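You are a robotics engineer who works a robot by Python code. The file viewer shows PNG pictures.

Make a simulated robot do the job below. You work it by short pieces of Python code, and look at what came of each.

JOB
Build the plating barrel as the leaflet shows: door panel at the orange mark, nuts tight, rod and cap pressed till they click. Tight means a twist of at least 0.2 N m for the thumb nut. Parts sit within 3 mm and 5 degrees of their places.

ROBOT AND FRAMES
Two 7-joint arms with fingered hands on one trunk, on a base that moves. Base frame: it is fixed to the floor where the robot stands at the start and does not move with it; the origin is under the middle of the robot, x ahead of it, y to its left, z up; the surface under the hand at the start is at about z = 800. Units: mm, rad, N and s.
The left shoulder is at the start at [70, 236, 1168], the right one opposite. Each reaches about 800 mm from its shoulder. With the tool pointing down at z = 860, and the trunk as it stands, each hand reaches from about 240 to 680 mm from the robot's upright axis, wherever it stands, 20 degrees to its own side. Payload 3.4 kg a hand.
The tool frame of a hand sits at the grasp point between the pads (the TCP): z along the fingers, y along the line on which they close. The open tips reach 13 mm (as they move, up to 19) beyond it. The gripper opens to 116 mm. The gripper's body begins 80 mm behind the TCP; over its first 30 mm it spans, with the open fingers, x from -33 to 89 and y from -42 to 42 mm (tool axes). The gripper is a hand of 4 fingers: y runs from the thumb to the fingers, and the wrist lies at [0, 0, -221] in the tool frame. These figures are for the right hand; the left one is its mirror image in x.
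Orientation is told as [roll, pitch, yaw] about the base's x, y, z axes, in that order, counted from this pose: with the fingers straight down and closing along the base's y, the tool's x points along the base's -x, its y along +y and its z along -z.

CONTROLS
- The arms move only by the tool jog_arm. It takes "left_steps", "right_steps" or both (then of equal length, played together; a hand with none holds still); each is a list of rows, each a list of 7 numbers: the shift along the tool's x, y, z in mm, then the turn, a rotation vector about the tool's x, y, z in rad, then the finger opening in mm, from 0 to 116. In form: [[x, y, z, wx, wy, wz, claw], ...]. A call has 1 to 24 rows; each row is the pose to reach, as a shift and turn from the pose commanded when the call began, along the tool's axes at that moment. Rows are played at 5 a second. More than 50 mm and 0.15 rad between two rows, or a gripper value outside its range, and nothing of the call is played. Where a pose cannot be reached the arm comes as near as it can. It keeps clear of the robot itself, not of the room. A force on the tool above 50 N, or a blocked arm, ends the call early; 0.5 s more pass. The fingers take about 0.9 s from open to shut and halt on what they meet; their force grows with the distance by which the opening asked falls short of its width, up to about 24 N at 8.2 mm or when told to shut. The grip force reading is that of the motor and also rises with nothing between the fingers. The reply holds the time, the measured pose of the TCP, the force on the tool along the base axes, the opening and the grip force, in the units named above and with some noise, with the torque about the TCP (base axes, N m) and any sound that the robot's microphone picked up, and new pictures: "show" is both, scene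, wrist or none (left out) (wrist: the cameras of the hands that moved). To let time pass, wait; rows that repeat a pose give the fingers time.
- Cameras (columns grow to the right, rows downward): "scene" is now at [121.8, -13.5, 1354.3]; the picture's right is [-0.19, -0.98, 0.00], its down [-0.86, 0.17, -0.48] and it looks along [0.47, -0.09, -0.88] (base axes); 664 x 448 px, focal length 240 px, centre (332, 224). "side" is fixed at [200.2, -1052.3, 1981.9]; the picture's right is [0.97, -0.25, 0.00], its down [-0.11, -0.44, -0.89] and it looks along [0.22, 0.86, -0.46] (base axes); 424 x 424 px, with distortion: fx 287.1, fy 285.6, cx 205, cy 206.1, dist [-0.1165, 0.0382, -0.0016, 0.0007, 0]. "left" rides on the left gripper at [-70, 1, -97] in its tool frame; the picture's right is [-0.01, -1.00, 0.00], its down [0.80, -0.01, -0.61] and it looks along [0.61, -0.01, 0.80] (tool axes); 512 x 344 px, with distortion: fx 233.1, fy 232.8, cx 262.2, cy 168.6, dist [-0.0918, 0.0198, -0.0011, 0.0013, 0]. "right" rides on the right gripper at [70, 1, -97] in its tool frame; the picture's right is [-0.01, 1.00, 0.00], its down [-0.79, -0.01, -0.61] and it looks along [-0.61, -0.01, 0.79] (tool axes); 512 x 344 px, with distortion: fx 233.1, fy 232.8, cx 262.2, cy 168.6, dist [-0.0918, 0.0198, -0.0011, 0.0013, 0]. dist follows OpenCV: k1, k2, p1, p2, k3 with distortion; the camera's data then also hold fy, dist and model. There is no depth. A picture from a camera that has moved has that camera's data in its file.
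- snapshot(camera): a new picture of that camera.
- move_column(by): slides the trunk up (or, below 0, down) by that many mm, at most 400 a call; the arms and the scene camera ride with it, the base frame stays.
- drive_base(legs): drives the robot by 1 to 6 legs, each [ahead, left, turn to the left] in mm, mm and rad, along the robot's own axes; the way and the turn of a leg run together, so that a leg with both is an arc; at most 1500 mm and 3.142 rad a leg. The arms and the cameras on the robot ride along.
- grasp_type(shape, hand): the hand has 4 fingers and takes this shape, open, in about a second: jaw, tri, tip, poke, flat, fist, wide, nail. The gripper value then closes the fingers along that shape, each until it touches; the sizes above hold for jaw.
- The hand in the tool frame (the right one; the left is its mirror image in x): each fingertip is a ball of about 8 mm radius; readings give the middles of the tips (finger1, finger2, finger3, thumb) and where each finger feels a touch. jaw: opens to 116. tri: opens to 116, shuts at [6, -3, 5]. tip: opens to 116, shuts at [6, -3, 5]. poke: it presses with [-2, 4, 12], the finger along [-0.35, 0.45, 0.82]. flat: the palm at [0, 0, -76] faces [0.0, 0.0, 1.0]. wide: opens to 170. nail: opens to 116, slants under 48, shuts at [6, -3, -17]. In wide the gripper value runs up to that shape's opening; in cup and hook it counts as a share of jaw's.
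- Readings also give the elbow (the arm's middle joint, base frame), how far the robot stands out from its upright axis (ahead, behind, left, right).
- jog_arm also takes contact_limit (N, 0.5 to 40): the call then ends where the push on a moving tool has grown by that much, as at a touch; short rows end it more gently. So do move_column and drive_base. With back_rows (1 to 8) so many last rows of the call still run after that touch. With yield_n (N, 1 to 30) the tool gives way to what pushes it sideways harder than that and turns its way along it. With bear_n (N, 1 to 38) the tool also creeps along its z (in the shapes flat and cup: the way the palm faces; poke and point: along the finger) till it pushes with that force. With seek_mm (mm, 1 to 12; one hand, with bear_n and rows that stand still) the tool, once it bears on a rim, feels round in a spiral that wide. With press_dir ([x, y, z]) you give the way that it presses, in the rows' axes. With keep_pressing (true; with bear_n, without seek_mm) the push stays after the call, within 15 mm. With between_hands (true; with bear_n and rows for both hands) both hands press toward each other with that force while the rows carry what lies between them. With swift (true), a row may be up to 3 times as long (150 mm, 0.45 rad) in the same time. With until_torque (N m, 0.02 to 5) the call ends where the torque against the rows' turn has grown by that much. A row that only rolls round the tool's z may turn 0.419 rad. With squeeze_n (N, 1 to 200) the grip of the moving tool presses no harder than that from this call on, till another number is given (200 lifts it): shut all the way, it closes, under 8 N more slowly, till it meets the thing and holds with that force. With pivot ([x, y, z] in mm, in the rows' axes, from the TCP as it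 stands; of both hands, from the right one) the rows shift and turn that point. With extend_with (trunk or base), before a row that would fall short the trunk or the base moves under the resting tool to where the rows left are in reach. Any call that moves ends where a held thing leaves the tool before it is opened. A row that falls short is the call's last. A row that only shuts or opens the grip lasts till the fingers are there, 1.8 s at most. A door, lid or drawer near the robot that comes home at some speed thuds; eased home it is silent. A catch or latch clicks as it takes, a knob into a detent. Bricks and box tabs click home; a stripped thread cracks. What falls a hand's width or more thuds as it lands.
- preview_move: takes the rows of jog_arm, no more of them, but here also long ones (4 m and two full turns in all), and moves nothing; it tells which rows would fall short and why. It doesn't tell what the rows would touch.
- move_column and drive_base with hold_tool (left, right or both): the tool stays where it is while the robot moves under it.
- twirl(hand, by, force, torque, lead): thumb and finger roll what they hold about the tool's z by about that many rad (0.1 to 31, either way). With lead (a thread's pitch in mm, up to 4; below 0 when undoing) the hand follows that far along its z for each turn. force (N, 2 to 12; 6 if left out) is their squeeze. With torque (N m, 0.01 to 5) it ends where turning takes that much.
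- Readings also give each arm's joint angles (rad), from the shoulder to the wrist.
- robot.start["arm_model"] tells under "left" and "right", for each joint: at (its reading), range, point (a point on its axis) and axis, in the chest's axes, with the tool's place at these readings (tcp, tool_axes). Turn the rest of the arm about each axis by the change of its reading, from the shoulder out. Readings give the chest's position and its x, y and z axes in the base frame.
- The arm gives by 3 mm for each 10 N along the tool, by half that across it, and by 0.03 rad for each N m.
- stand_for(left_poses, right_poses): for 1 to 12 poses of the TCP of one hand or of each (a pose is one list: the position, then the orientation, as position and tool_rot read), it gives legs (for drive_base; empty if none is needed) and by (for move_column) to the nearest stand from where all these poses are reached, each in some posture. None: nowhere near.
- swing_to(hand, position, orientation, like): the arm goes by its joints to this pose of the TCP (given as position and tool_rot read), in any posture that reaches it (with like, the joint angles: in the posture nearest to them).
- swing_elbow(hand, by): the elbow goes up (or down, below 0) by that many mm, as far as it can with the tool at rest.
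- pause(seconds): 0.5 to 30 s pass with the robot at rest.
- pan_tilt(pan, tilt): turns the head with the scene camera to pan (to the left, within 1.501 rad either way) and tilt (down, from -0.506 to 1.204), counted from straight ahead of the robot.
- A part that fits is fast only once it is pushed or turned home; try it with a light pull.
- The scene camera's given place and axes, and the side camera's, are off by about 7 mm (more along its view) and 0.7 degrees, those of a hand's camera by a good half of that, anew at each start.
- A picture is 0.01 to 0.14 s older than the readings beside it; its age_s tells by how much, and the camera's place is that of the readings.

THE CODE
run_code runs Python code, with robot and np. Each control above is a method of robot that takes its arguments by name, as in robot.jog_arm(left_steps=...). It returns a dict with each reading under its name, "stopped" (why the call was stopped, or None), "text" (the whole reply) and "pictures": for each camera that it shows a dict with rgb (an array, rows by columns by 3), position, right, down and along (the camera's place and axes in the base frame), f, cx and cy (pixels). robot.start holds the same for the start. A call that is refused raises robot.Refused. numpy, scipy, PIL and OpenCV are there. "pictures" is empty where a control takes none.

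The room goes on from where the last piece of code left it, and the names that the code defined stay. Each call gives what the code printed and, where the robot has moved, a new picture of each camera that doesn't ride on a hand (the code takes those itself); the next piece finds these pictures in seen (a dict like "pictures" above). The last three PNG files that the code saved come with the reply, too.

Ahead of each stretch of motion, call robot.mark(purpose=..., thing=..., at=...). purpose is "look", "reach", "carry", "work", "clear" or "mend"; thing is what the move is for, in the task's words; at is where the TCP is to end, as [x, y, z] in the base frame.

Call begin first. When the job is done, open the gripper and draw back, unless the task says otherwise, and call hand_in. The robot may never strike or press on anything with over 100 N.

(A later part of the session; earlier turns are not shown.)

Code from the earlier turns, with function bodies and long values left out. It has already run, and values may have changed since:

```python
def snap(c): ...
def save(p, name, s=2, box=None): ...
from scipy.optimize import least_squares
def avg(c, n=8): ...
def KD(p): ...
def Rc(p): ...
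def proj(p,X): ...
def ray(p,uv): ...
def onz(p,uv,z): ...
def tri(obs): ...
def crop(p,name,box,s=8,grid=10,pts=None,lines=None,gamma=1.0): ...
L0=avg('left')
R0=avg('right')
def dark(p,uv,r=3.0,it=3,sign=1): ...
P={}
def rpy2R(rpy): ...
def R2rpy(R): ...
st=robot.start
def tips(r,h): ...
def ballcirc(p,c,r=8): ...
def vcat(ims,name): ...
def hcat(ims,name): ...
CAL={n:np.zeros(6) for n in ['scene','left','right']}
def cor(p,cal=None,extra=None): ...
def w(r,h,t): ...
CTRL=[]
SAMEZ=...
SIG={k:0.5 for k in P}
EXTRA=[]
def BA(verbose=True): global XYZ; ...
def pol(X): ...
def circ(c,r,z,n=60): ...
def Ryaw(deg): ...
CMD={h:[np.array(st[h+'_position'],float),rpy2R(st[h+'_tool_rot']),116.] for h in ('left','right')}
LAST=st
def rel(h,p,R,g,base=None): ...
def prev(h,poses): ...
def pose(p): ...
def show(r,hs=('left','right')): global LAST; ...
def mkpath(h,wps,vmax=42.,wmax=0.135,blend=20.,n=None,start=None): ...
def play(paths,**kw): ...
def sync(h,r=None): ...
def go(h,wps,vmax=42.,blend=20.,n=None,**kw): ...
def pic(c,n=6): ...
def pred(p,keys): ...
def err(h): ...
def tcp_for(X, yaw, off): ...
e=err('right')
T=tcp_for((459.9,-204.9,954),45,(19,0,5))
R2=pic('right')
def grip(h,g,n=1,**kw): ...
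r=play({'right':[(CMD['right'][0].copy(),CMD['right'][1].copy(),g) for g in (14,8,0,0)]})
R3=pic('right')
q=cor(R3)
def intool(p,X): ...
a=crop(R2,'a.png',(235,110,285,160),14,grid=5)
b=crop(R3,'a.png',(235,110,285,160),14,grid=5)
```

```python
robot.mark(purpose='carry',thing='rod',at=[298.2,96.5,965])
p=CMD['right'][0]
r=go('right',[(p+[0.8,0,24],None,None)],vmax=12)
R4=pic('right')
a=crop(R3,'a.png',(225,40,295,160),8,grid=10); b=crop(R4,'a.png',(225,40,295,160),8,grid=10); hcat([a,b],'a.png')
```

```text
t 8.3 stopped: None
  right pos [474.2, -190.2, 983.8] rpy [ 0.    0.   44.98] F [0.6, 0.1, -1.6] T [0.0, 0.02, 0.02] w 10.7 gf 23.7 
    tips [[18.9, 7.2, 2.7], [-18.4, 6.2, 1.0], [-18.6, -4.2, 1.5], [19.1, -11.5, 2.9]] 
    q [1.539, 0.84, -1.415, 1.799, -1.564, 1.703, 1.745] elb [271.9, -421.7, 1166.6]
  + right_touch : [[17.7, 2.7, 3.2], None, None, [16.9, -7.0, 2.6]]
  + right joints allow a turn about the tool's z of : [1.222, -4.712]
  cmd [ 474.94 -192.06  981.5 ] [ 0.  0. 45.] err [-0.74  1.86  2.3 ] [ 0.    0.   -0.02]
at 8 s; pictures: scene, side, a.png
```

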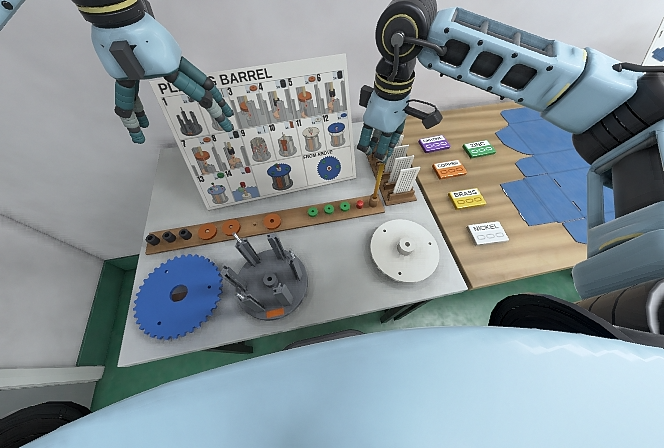

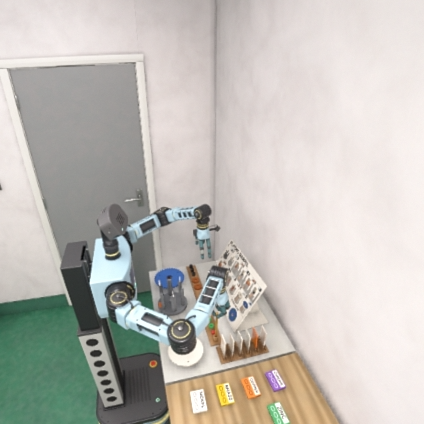

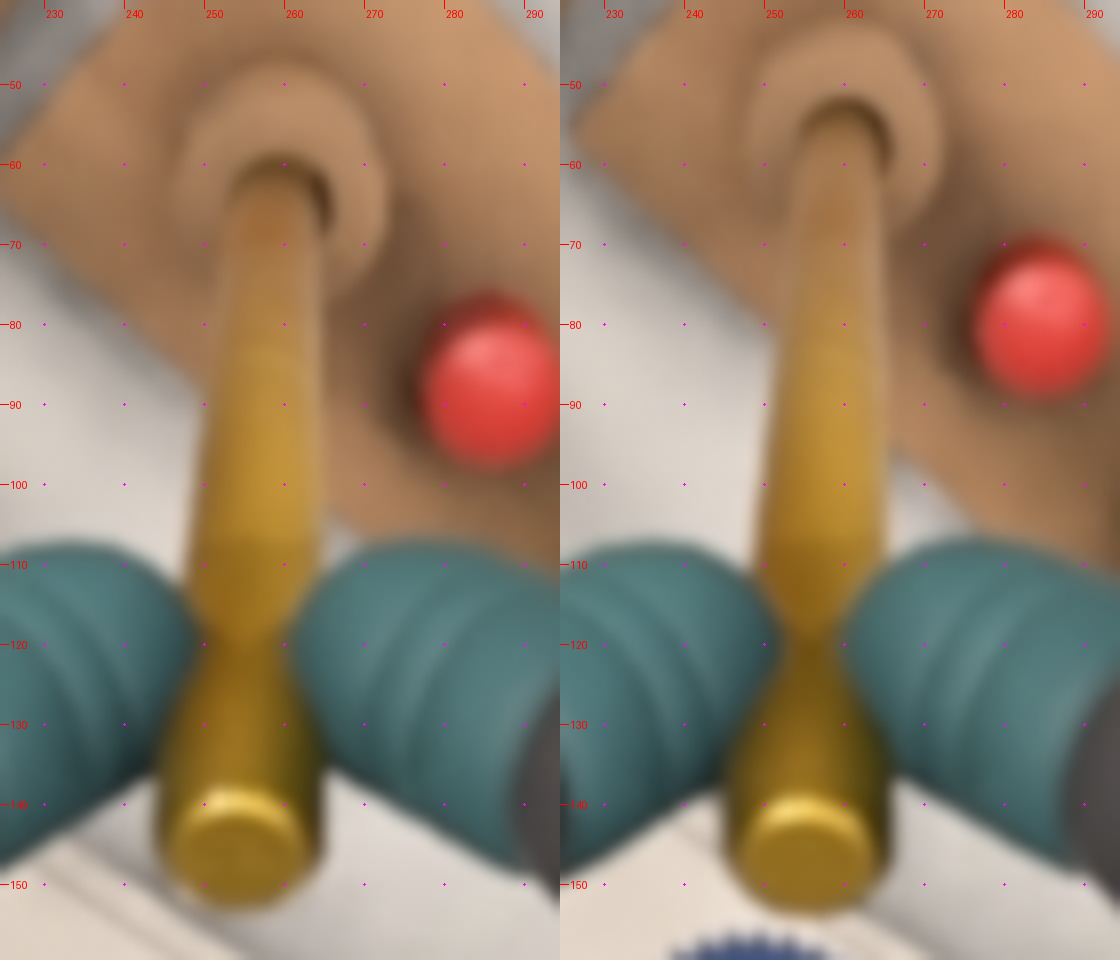

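```python
e=err('right')
p=CMD['right'][0]
T=tcp_for((298.2,80.7,835+20),90,(17.5,-0.5,154))
print(T)
r=go('right',[(p+[0,0,45],45,None),((440,-130,1095),55,None),((310,75,1095),88,None),(T+[0,0,55]-e,90,None),(T-e,90,None)],vmax=35,blend=25)
R5=pic('right');S5=pic('scene')
pr=pred(R5,XYZ); ps=pred(S5,XYZ)
crop(R5,'a.png',(170,0,350,160),7,pts=list(pr.values()))
crop(S5,'b.png',(205,190,330,330),8,pts=list(ps.values()))
save(R5,'c.png',2.5)
```

```text
[ 297.7   98.2 1009. ]
t 10.7 stopped: stopped in row 10 (right hand): the held thing left the tool; the commanded pose is now the measured one
  right pos [380.4, -39.3, 1099.5] rpy [ 0.    0.11 69.67] F [1.0, 0.0, -0.8] T [0.06, 0.01, 0.0] w 0.3 gf 0.0 
    tips [[18.9, 5.5, 5.7], [-18.8, 6.9, 4.7], [-19.0, -7.1, 5.3], [18.4, -9.8, 5.2]] 
    q [1.852, 0.44, -1.388, 1.843, -1.239, 1.789, 1.82] elb [318.4, -327.3, 1245.9]
  + right joints allow a turn about the tool's z of : [1.222, -4.887]
  + heard : thud, thud
  + stopped in row 10 (right hand) : the held thing left the tool; the commanded pose is now the measured one
  cmd [ 298.44   96.34 1006.7 ] [ 0.  0. 90.] err [  81.96 -135.64   92.8 ] [ -0.11   0.02 -20.33]
at 11 s; pictures: scene, side, a.png, b.png, c.png
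```

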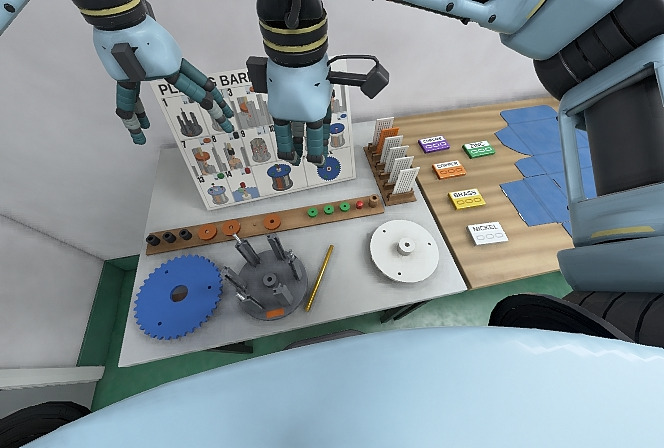

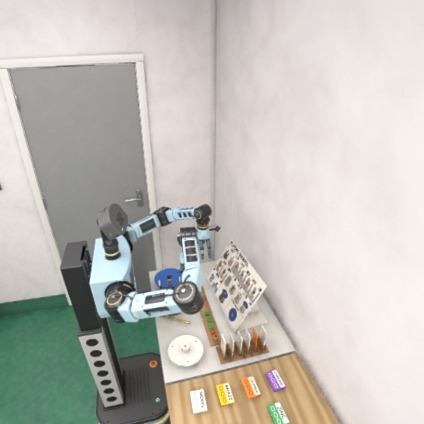

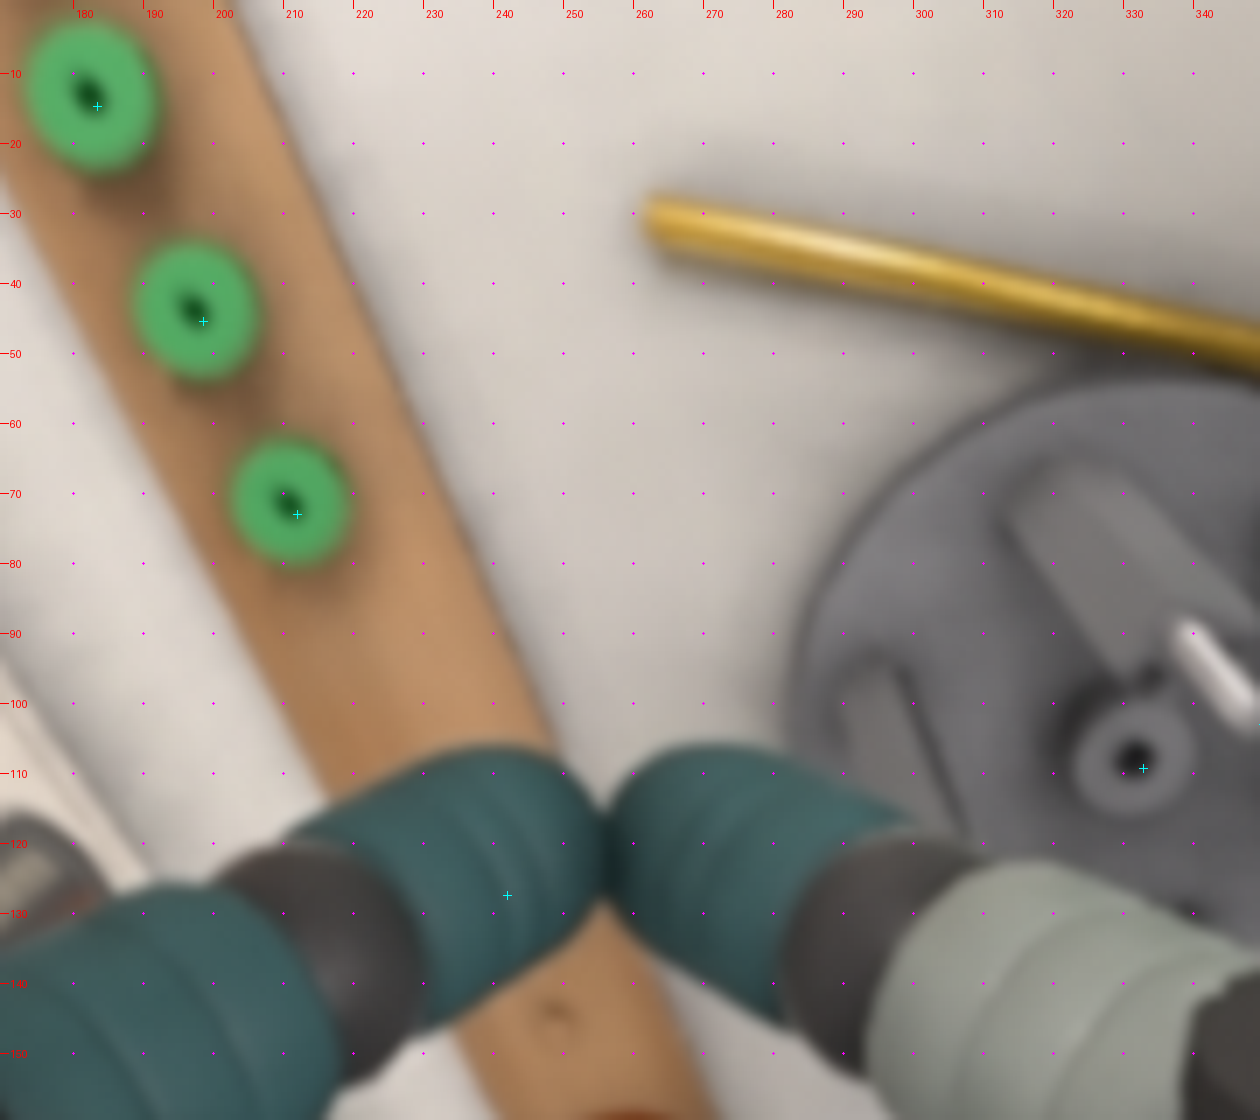

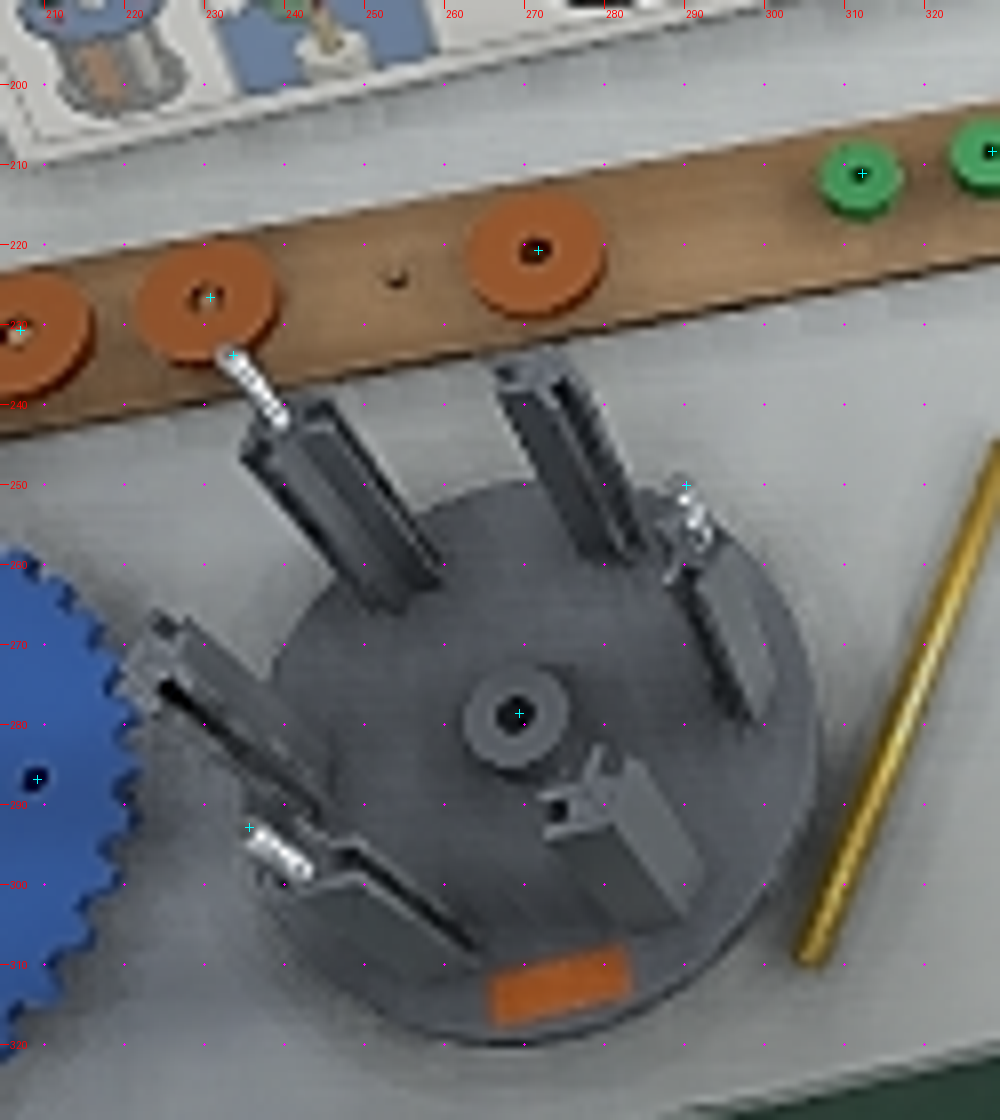

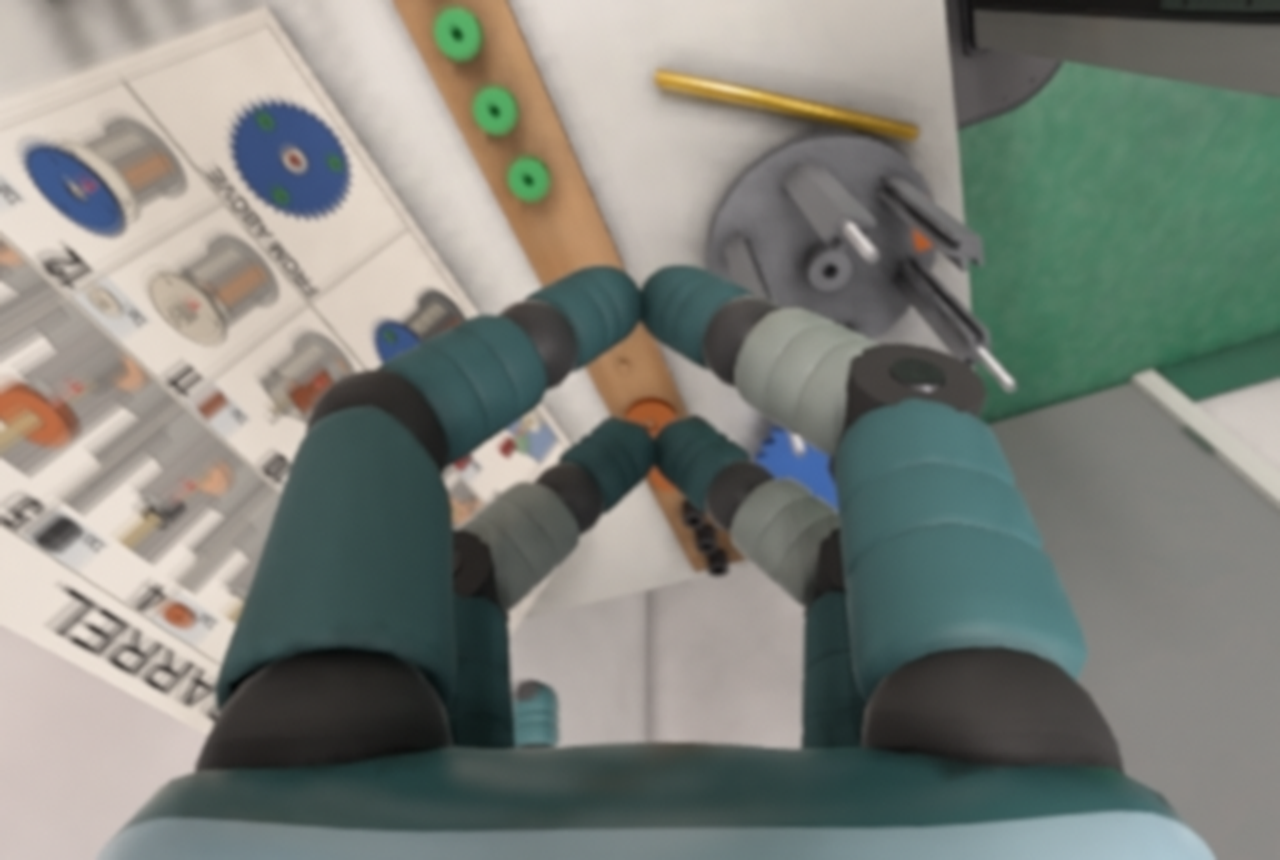

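```python
sync('right')
_play=play
def play(paths,**kw):
    r=_play(paths,**kw)
    if r['stopped']:
        for h in paths: sync(h,r)
    return r
crop(R5,'a.png',(250,15,385,75),10,grid=10)
crop(S5,'b.png',(295,235,345,320),12,grid=5)
L5=pic('left'); save(L5,'c.png',2.5)
```

```text
at 12 s; pictures: a.png, b.png, c.png
```

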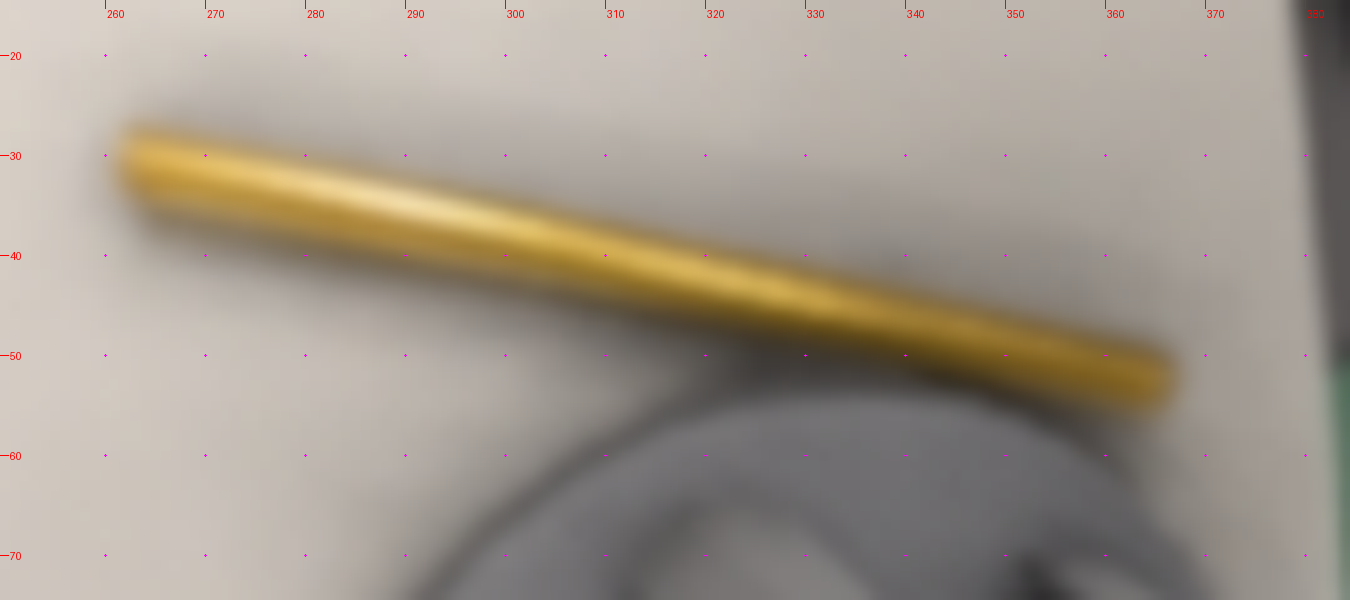

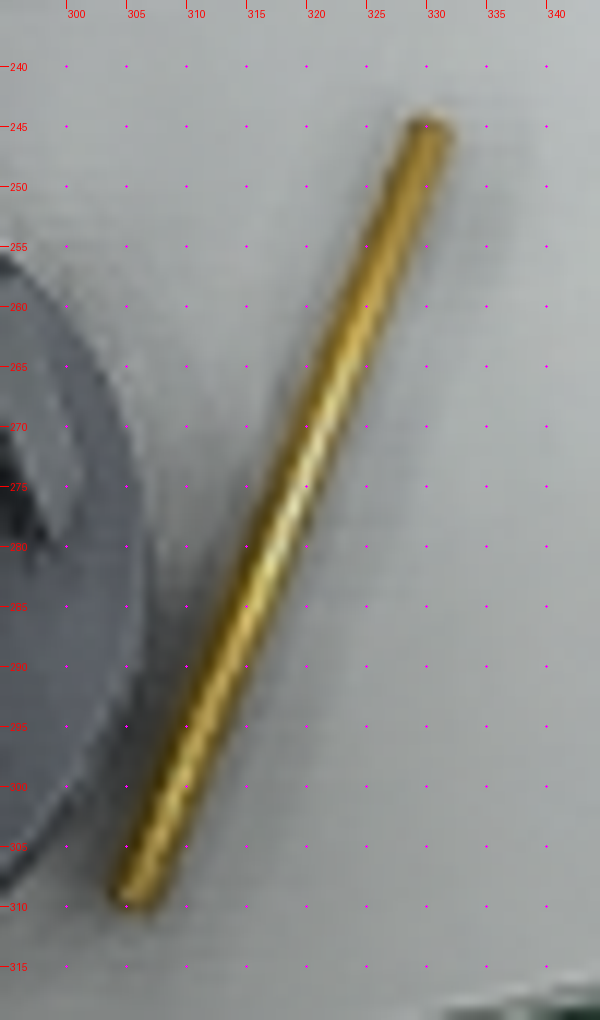

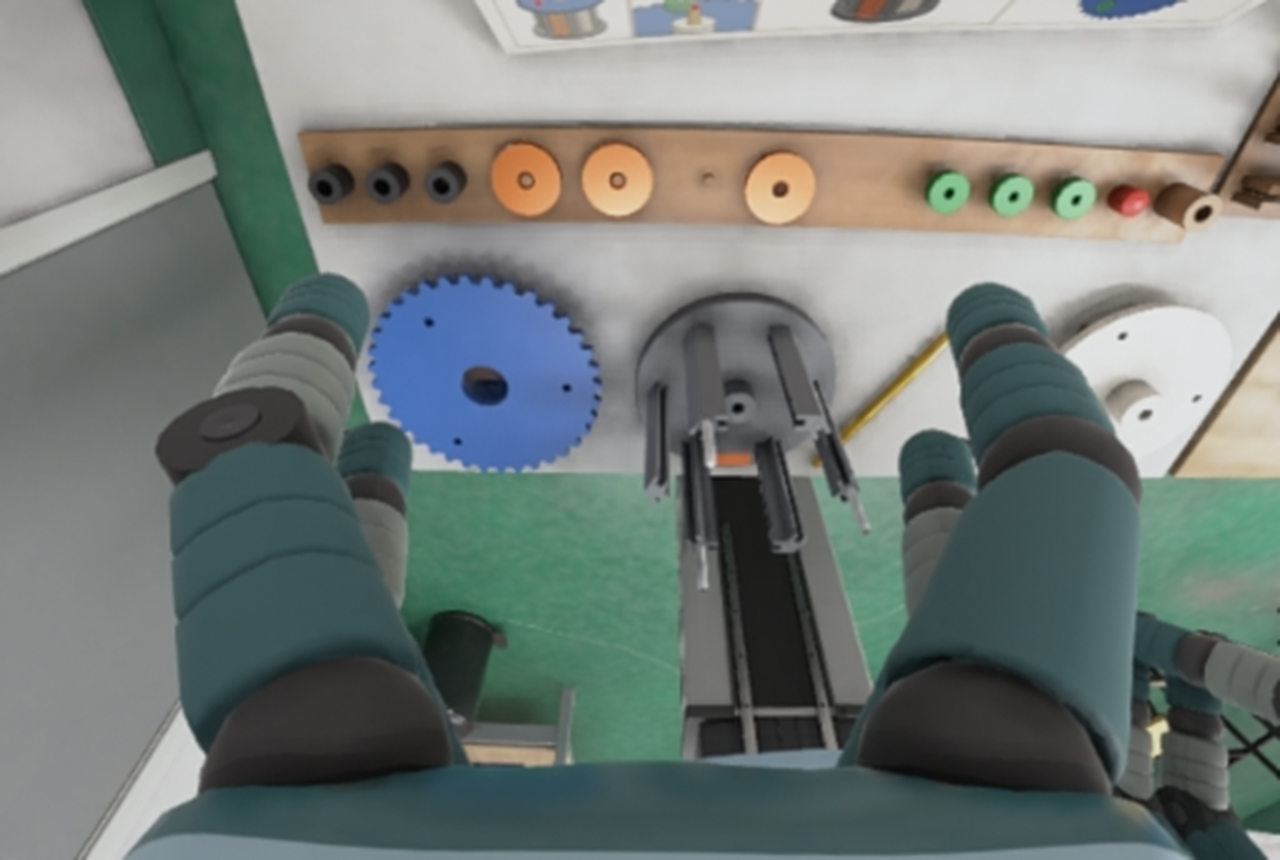

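```python
R5=pic('right');S5=pic('scene'); L5=pic('left')
print(R5['position'],S5['position'],L5['position'])
for k,uv in dict(n3=(182.2,13),n2=(197,44),n1=(210.8,71.5),hub=(331.7,108)).items():
    P[k].append((R5,dark(R5,uv,3.6))); print(k,P[k][-1][1])
for k,rad in dict(n1=2.3,n2=2.3,n3=2.3,hub=3.3,d3=3,g1=3,g2=3,g3=3,w1=3,w2=3,wc=3.8).items():
    P[k].append((S5,dark(S5,pred(S5,[k])[k],rad)))
P['rF']=[(R5,(261.3,30.6)),(S5,(330.6,244.6))]; P['rN']=[(R5,(367,52.8)),(S5,(305.3,309.8))]; SIG['rF']=SIG['rN']=0.6
SAMEZ.append(['rF','rN'])
# finger mid-plane in the right camera
CTRL=[c for c in CTRL if c[0] is not R0]
def midctrl(p,h,off,uv,s): CTRL.append((p,w(p['st'],h,off),uv,np.array(s,float)))
R0['st']=st;L0['st']=st
midctrl(R0,'right',(19,0,5),(260,123),(1,2));midctrl(R0,'right',(-19,0,5),(260.5,181.3),(1,2))
midctrl(R5,'right',(18.7,-2.1,5.4),(256,122),(1,2))
midctrl(R2,'right',(18.7,0,4.5),(258.8,123),(1,2));midctrl(R2,'right',(-18.8,-0.3,4.2),(261.2,182),(1,2))
import inspect
_BA=BA
src=None
def BA(verbose=True):
    global XYZ
    keys=list(P); cams=['scene','left','right']
    pics=[]
    for k in keys:
        for p,_ in P[k]:
            if not any(p is q for q in pics): pics.append(p)
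    for p,*_ in CTRL:
        if not any(p is q for q in pics): pics.append(p)
    pid={id(p):i for i,p in enumerate(pics)}
    x0=np.concatenate([np.concatenate([CAL[c] for c in cams]),np.zeros(6*len(pics))]+[tri([(cor(p),uv) for p,uv in P[k]])[0] for k in keys])
    n0=18+6*len(pics)
    by={i:([],[],[]) for i in range(len(pics))}
    for j,k in enumerate(keys):
        for p,uv in P[k]:
            b=by[pid[id(p)]]; b[0].append(j); b[1].append(uv); b[2].append(SIG.get(k,0.4))
    def f(x,rep=False):
        cal={c:x[6*i:6*i+6] for i,c in enumerate(cams)}
        X=x[n0:].reshape(-1,3); res=[]
        cp=[cor(p,cal,x[18+6*i:24+6*i]) for i,p in enumerate(pics)]
        for i,(js,uvs,sg) in by.items():
            if js:
                e=proj(cp[i],X[js])-np.array(uvs); res.append((e/np.array(sg)[:,None]).ravel())
                if rep:
                    for j,ee in zip(js,e):
                        if np.abs(ee).max()>2*SIG.get(keys[j],.4): print('  res',keys[j],pics[i]['cam'],i,ee)
        for p,Xc,uv,s in CTRL:
            e=proj(cp[pid[id(p)]],Xc)[0]-uv; res.append(e/s)
            if rep and np.abs(e/s).max()>1.5: print('  ctrl',p['cam'],uv,e)
        res.append(cal['scene']/np.array([6,6,9,.012,.012,.012]))
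        for c in cams[1:]: res.append(cal[c]/np.array([3,3,4,.007,.007,.007]))
        res.append((x[18:n0].reshape(-1,6)/np.array([.3,.3,.3,.001,.001,.001])).ravel())
        D=dict(zip(keys,X))
        for g in SAMEZ:
            z=np.array([D[k][2] for k in g if k in D])
            if len(z): res.append((z-z.mean())/0.3)
        for fn in EXTRA: res.append(np.atleast_1d(fn(D)))
        return np.concatenate(res)
    s=least_squares(f,x0,x_scale='jac',loss='soft_l1',f_scale=2,max_nfev=25)
    for i,c in enumerate(cams): CAL[c]=s.x[6*i:6*i+6].copy()
    XYZ=dict(zip(keys,s.x[n0:].reshape(-1,3)))
    cov=np.linalg.inv(s.jac.T@s.jac); sd=np.sqrt(np.diag(cov))
    f(s.x,True); print('cost',s.cost,len(s.fun)-len(s.x))
    for i,c in enumerate(cams): print(c,CAL[c][:3],np.degrees(CAL[c][3:]),'sd',sd[6*i:6*i+3],np.degrees(sd[6*i+3:6*i+6]))
    for j,k in enumerate(keys):
        if verbose is True or (verbose and k in verbose): print(k,XYZ[k],sd[n0+3*j:n0+3*j+3])
BA(['hub','n1','n3','d1','d3','sp1','rF','rN','trayR1','trayL1','stA','stB','stC','rod','p1a','p6a','wc'])
d=XYZ['rF']-XYZ['rN']; Lr=np.linalg.norm(d); d/=Lr; print(Lr,np.degrees(np.arctan2(d[1],d[0])))
nrm=np.array([-d[1],d[0],0])
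for a in (-30,-90,-150):
    c=XYZ['hub']+64*np.array([np.cos(np.radians(a)),np.sin(np.radians(a)),0]); print(a,(c-XYZ['rN'])@d,(c-XYZ['rN'])@nrm)
print('hub',(XYZ['hub']-XYZ['rN'])@d,(XYZ['hub']-XYZ['rN'])@nrm)
```

```text
[ 355.6 -101.9 1194.1] [ 121.8  -12.8 1355.3] [ 556.8  143.9 1193.9]
n3 (np.float64(183.55), np.float64(15.21))
n2 (np.float64(198.53), np.float64(45.74))
n1 (np.float64(211.98), np.float64(73.25))
hub (np.float64(332.89), np.float64(108.96))
  res rN scene 3 [-1.36  0.1 ]
  ctrl right (260, 123) [-1.7 -2.1]
  ctrl right (256, 122) [-2.19 -1.33]
  ctrl right (258.8, 123) [2.15 1.03]
cost 42.16639161616926 182
scene [3.96 3.08 4.21] [-1.05 -0.72 -0.62] sd [1.58 1.55 0.82] [0.17 0.16 0.12]
left [-0.44 -1.03 -1.61] [-0.03  0.22  0.29] sd [0.66 0.72 0.68] [0.18 0.12 0.14]
right [0.46 1.54 0.37] [-0.16 -0.35 -0.42] sd [0.5  0.58 0.81] [0.12 0.13 0.11]
sp1 [460.09 354.01 828.42] [1.34 1.43 1.47]
d1 [460.19 227.75 815.92] [1.17 1.04 1.11]
d3 [456.55  66.8  815.96] [0.75 0.57 1.05]
n1 [459.66 -39.76 822.7 ] [0.63 0.49 0.95]
n3 [ 459.58 -125.48  822.76] [0.6  0.51 0.96]
rod [ 459.73 -204.73  970.67] [0.71 0.5  1.39]
hub [298.75  80.92 835.66] [0.74 0.61 1.03]
wc [ 309.58 -234.51  851.59] [0.68 0.73 1.26]
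stA [352.36 114.17 959.57] [1.02 0.71 0.98]
stB [243.44 111.99 959.42] [1.05 0.96 0.99]
stC [299.55  17.39 959.35] [1.02 0.81 0.98]
trayR1 [ 429.8  -229.62  806.28] [0.71 0.66 1.21]
trayL1 [431.31 374.37 806.24] [1.46 1.55 1.22]
p1a [ 472.31 -259.21  915.02] [0.8  0.6  1.52]
p6a [ 661.68 -259.93  915.03] [2.   1.13 1.54]
rF [367.11 -65.89 807.02] [1.06 0.98 2.79]
rN [224.51  19.74 807.07] [1.08 1.31 2.77]
166.33160901908064 -30.983573448756818
-30 96.1297879276588 91.76581642086758
-90 65.08592671777427 35.79905537920642
-150 1.0953592832201853 34.70044729769417
hub 32.13922049310474 90.66720833935534
at 12 s; pictures: none, as the robot has not moved
```

```python
crop(R5,'a.png',(250,15,385,75),10,grid=10)
def Rhor(phi,h='left'):
    z=np.array([np.cos(np.radians(phi)),np.sin(np.radians(phi)),0]); x=np.array([0,0,-1. if h=='left' else 1.]); return np.c_[x,np.cross(z,x),z]
def prevR(h,poses):
    return robot.preview_move(**{h+'_steps':[rel(h,p,Ryaw(R) if np.isscalar(R) else R,30) for p,R in poses]})['text']
print(prevR('left',[((400,60,1080),-20),((342,-51,960),-31),((342,-51,792),-31),((342,-51,1000),-31),((350,20,1100),Rhor(-70)),((298.7,66,1090),Rhor(-90)),((298.7,66,962),Rhor(-90))]))
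```

```text
left hand would fall short: row 2, 3, 4, 5, 6, 7 (row 2: the arm would meet the other arm; short by 137.0 mm and 0.14 rad; another posture of the arm reaches the last pose; with extend_with the robot looks for a place from which the rows are in reach)
left fingertips at the last pose, as now bent (base frame): [[364.0, 61.0, 981.0], [364.0, 61.0, 943.0], [232.0, 61.0, 943.0], [232.0, 61.0, 981.0]]
at 12 s; pictures: scene, side, a.png
```

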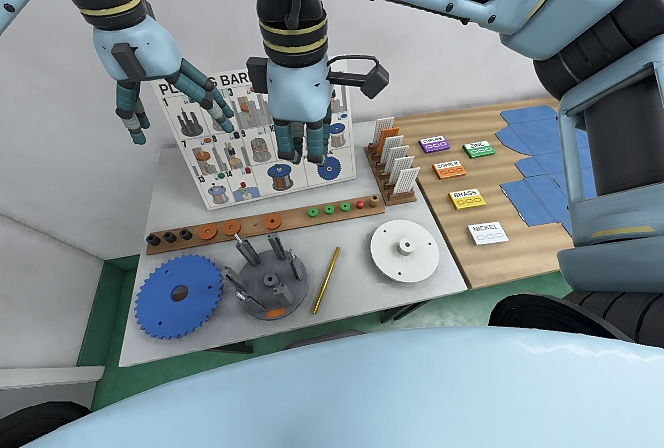

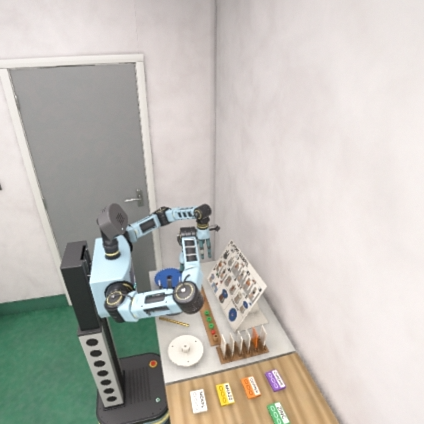

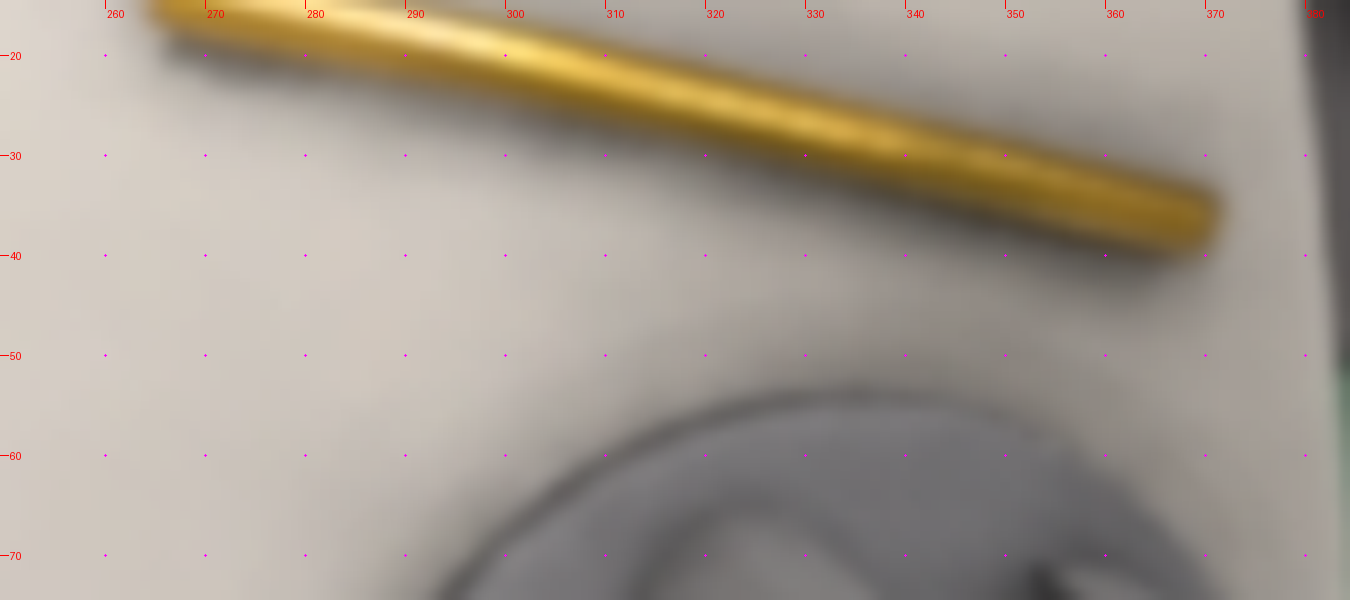

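```python
def rodends(p,z=805):
    a=p['rgb'].astype(float); m=((a[...,0]+a[...,1])/2-a[...,2]>55)&(a[...,0]-a[...,1]<60)&(a[...,0]>a[...,1])
    q=cor(p); ys,xs=np.nonzero(m); X=onz(q,np.c_[xs,ys],z)
    k=(X[:,0]>150)&(X[:,0]<420)&(X[:,1]>-160)&(X[:,1]<30); X=X[k,:2]
    c=X.mean(0); u,s,vt=np.linalg.svd(X-c,full_matrices=False); d=vt[0]*np.sign(vt[0][0]); t=(X-c)@d
    return c+d*np.percentile(t,0.3),c+d*np.percentile(t,99.7),np.degrees(np.arctan2(d[1],d[0]))
for i in range(3):
    r=robot.snapshot(camera='scene'); p=r['pictures']['scene']; p['cam']='scene'; print(r['text'],r['taken'],rodends(p))
print(rodends(S5))
print(onz(cor(p),[(300,330),(400,305)],800))
crop(p,'a.png',(280,220,400,340),8)
```

```text
taken  (array([215.96,  -0.35]), array([352.15, -83.28]), np.float64(-31.34167303084676))
taken  (array([215.9 ,  -0.45]), array([352.27, -83.08]), np.float64(-31.213078283248425))
taken  (array([216.53,  -0.79]), array([352.21, -83.19]), np.float64(-31.272365057751546))
(array([216.53,  -0.79]), array([352.2 , -83.21]), np.float64(-31.275869535846713))
[[ 187.54   34.39  800.  ]
 [ 192.56 -189.11  800.  ]]
at 12 s; pictures: a.png
```

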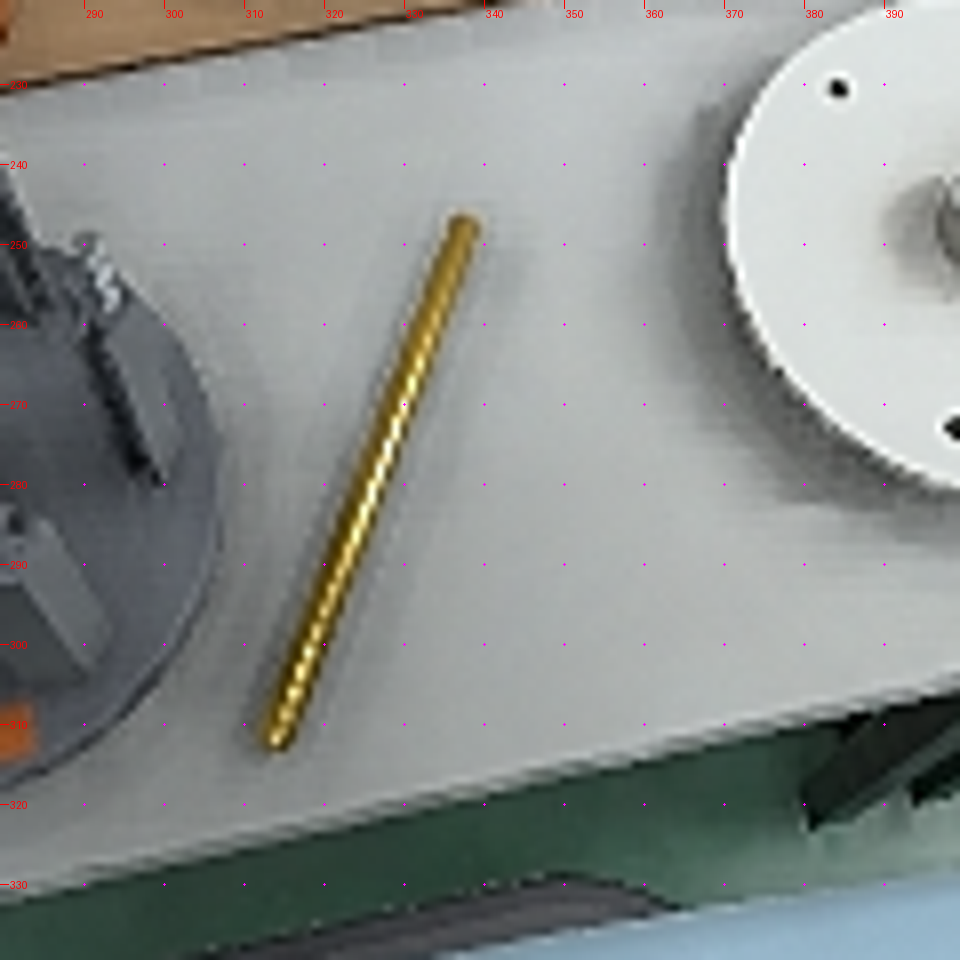

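```python
del P['rF'],P['rN']
CTRL=[c for c in CTRL if c[0] is not R5 and c[2]!=(256,122)]
BA(['hub','n1','n3','d1','d3','sp1','trayR1','trayL1','stA','stB','stC','rod','p1a','p6a','wc'])
print(rodends(S5))
robot.mark(purpose='mend',thing='rod',at=[331,-70.5,792])
r=robot.grasp_type(shape='nail',hand='left'); show(r,['left'])
sync('right',r)
pr_=mkpath('right',[((472.4,-284,1010),90,26)],vmax=40)
pl_=mkpath('left',[((370,-10,1060),-24,50),((331,-70.5,985),-31.3,30),((331,-70.5,890),-31.3,24)],vmax=38,blend=30)
pl_=[(CMD['left'][0],CMD['left'][1],116)]*1+pl_
n=max(len(pl_),len(pr_)); print(n,len(pr_))
pr_+= [pr_[-1]]*(n-len(pr_))
print(robot.preview_move(left_steps=[rel('left',*x) for x in pl_],right_steps=[rel('right',*x) for x in pr_])['text'])
```

```text
ctrl right (260, 123) [-2.24 -2.04]
  ctrl right (258.8, 123) [1.55 0.91]
cost 32.781492714460256 176
scene [4.02 3.08 3.94] [-1.04 -0.72 -0.6 ] sd [1.58 1.55 0.83] [0.17 0.16 0.12]
left [-0.5  -1.14 -1.55] [0.04 0.2  0.27] sd [0.66 0.72 0.68] [0.18 0.12 0.14]
right [ 1.04  1.76 -0.02] [-0.19 -0.3  -0.41] sd [0.54 0.63 0.82] [0.12 0.14 0.11]
sp1 [459.74 353.88 828.47] [1.35 1.43 1.47]
d1 [459.83 227.62 816.12] [1.17 1.04 1.12]
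d3 [456.17  66.73 816.17] [0.76 0.57 1.06]
n1 [459.27 -39.76 822.99] [0.64 0.49 0.96]
n3 [ 459.17 -125.47  823.06] [0.61 0.51 0.97]
rod [ 459.29 -204.57  971.18] [0.73 0.51 1.4 ]
hub [298.4   80.87 835.97] [0.75 0.61 1.04]
wc [ 309.21 -234.5   852.04] [0.7  0.74 1.27]
stA [352.11 114.14 959.75] [1.02 0.71 0.98]
stB [243.13 111.94 959.62] [1.05 0.95 0.98]
stC [299.25  17.34 959.55] [1.02 0.81 0.98]
trayR1 [ 429.37 -229.59  806.54] [0.73 0.67 1.22]
trayL1 [430.95 374.15 806.49] [1.46 1.54 1.23]
p1a [ 471.89 -259.08  915.44] [0.81 0.61 1.53]
p6a [ 661.12 -259.84  915.45] [2.01 1.13 1.54]
(array([216.23,  -0.92]), array([351.95, -83.33]), np.float64(-31.265686769466413))
t 12.9 stopped: None
  left pos [488.9, 144.8, 1097.9] rpy [-0.06  0.11  0.  ] F [-0.9, 0.3, 0.0] T [-0.02, 0.03, 0.05] w 115.8 gf 0.1 
    tips [[-18.3, 66.1, 4.7], [18.9, 65.9, 5.1], [18.7, -66.5, 5.2], [-18.7, -65.4, 4.7]] 
    q [1.653, 0.581, -1.211, 1.56, -1.503, 1.974, -0.565] elb [309.7, 364.8, 1195.9]
13 9
every row is in reach
left fingertips at the last pose, as now bent (base frame): [[381.0, -23.0, 885.0], [348.0, -4.0, 885.0], [280.0, -116.0, 885.0], [312.0, -136.0, 885.0]]
right fingertips at the last pose, as now bent (base frame): [[469.0, -304.0, 1006.0], [468.0, -266.0, 1006.0], [478.0, -266.0, 1006.0], [478.0, -304.0, 1006.0]]
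at 13 s; pictures: scene, side
```

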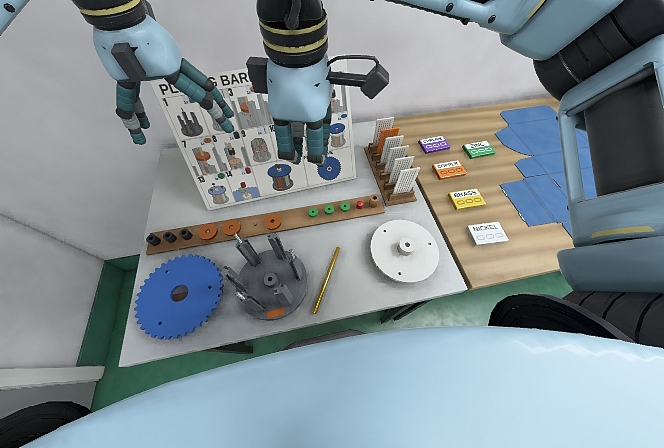

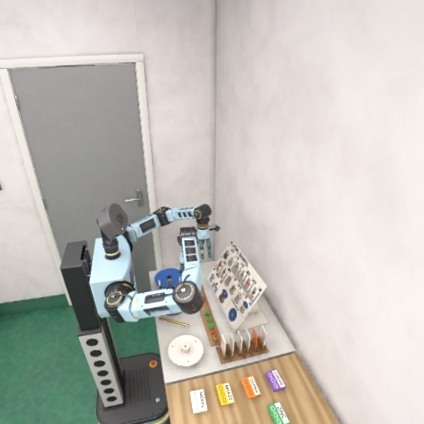

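```python
r=play({'left':pl_,'right':pr_})
print(err('left'),err('right'))
L6=pic('left');S6=pic('scene');R6=pic('right')
save(L6,'a.png',2.5); crop(S6,'b.png',(260,150,400,330),6); save(R6,'c.png',2.5)
```

```text
t 16.7 stopped: None
  left pos [331.0, -69.6, 889.7] rpy [  0.17   0.06 -31.34] F [0.6, 0.5, -0.1] T [0.0, 0.02, 0.01] w 24.0 gf 0.0 
    tips [[-18.6, 20.6, -18.1], [19.2, 19.3, -18.3], [19.2, -20.5, -17.0], [-19.2, -20.1, -16.7]] 
    q [1.56, 0.084, -1.737, 1.805, -1.625, 1.414, -0.391] elb [345.1, 231.2, 1160.9]
  right pos [473.9, -284.3, 1011.2] rpy [-0.17 -0.11 90.24] F [-0.5, 0.3, 0.1] T [0.02, 0.0, 0.02] w 25.8 gf 0.1 
    tips [[18.9, 21.5, 4.7], [-19.6, 20.1, 5.5], [-18.9, -21.2, 5.1], [18.8, -20.4, 5.1]] 
    q [1.623, 1.065, -1.44, 1.785, -1.51, 1.731, 0.724] elb [227.5, -461.8, 1182.7]
  + left joints allow a turn about the tool's z of : [2.443, -3.316]
  + right joints allow a turn about the tool's z of : [2.269, -3.665]
[ 0.   0.9 -0.3] [ 1.5 -0.3  1.2]
at 17 s; pictures: scene, side, a.png, b.png, c.png
```

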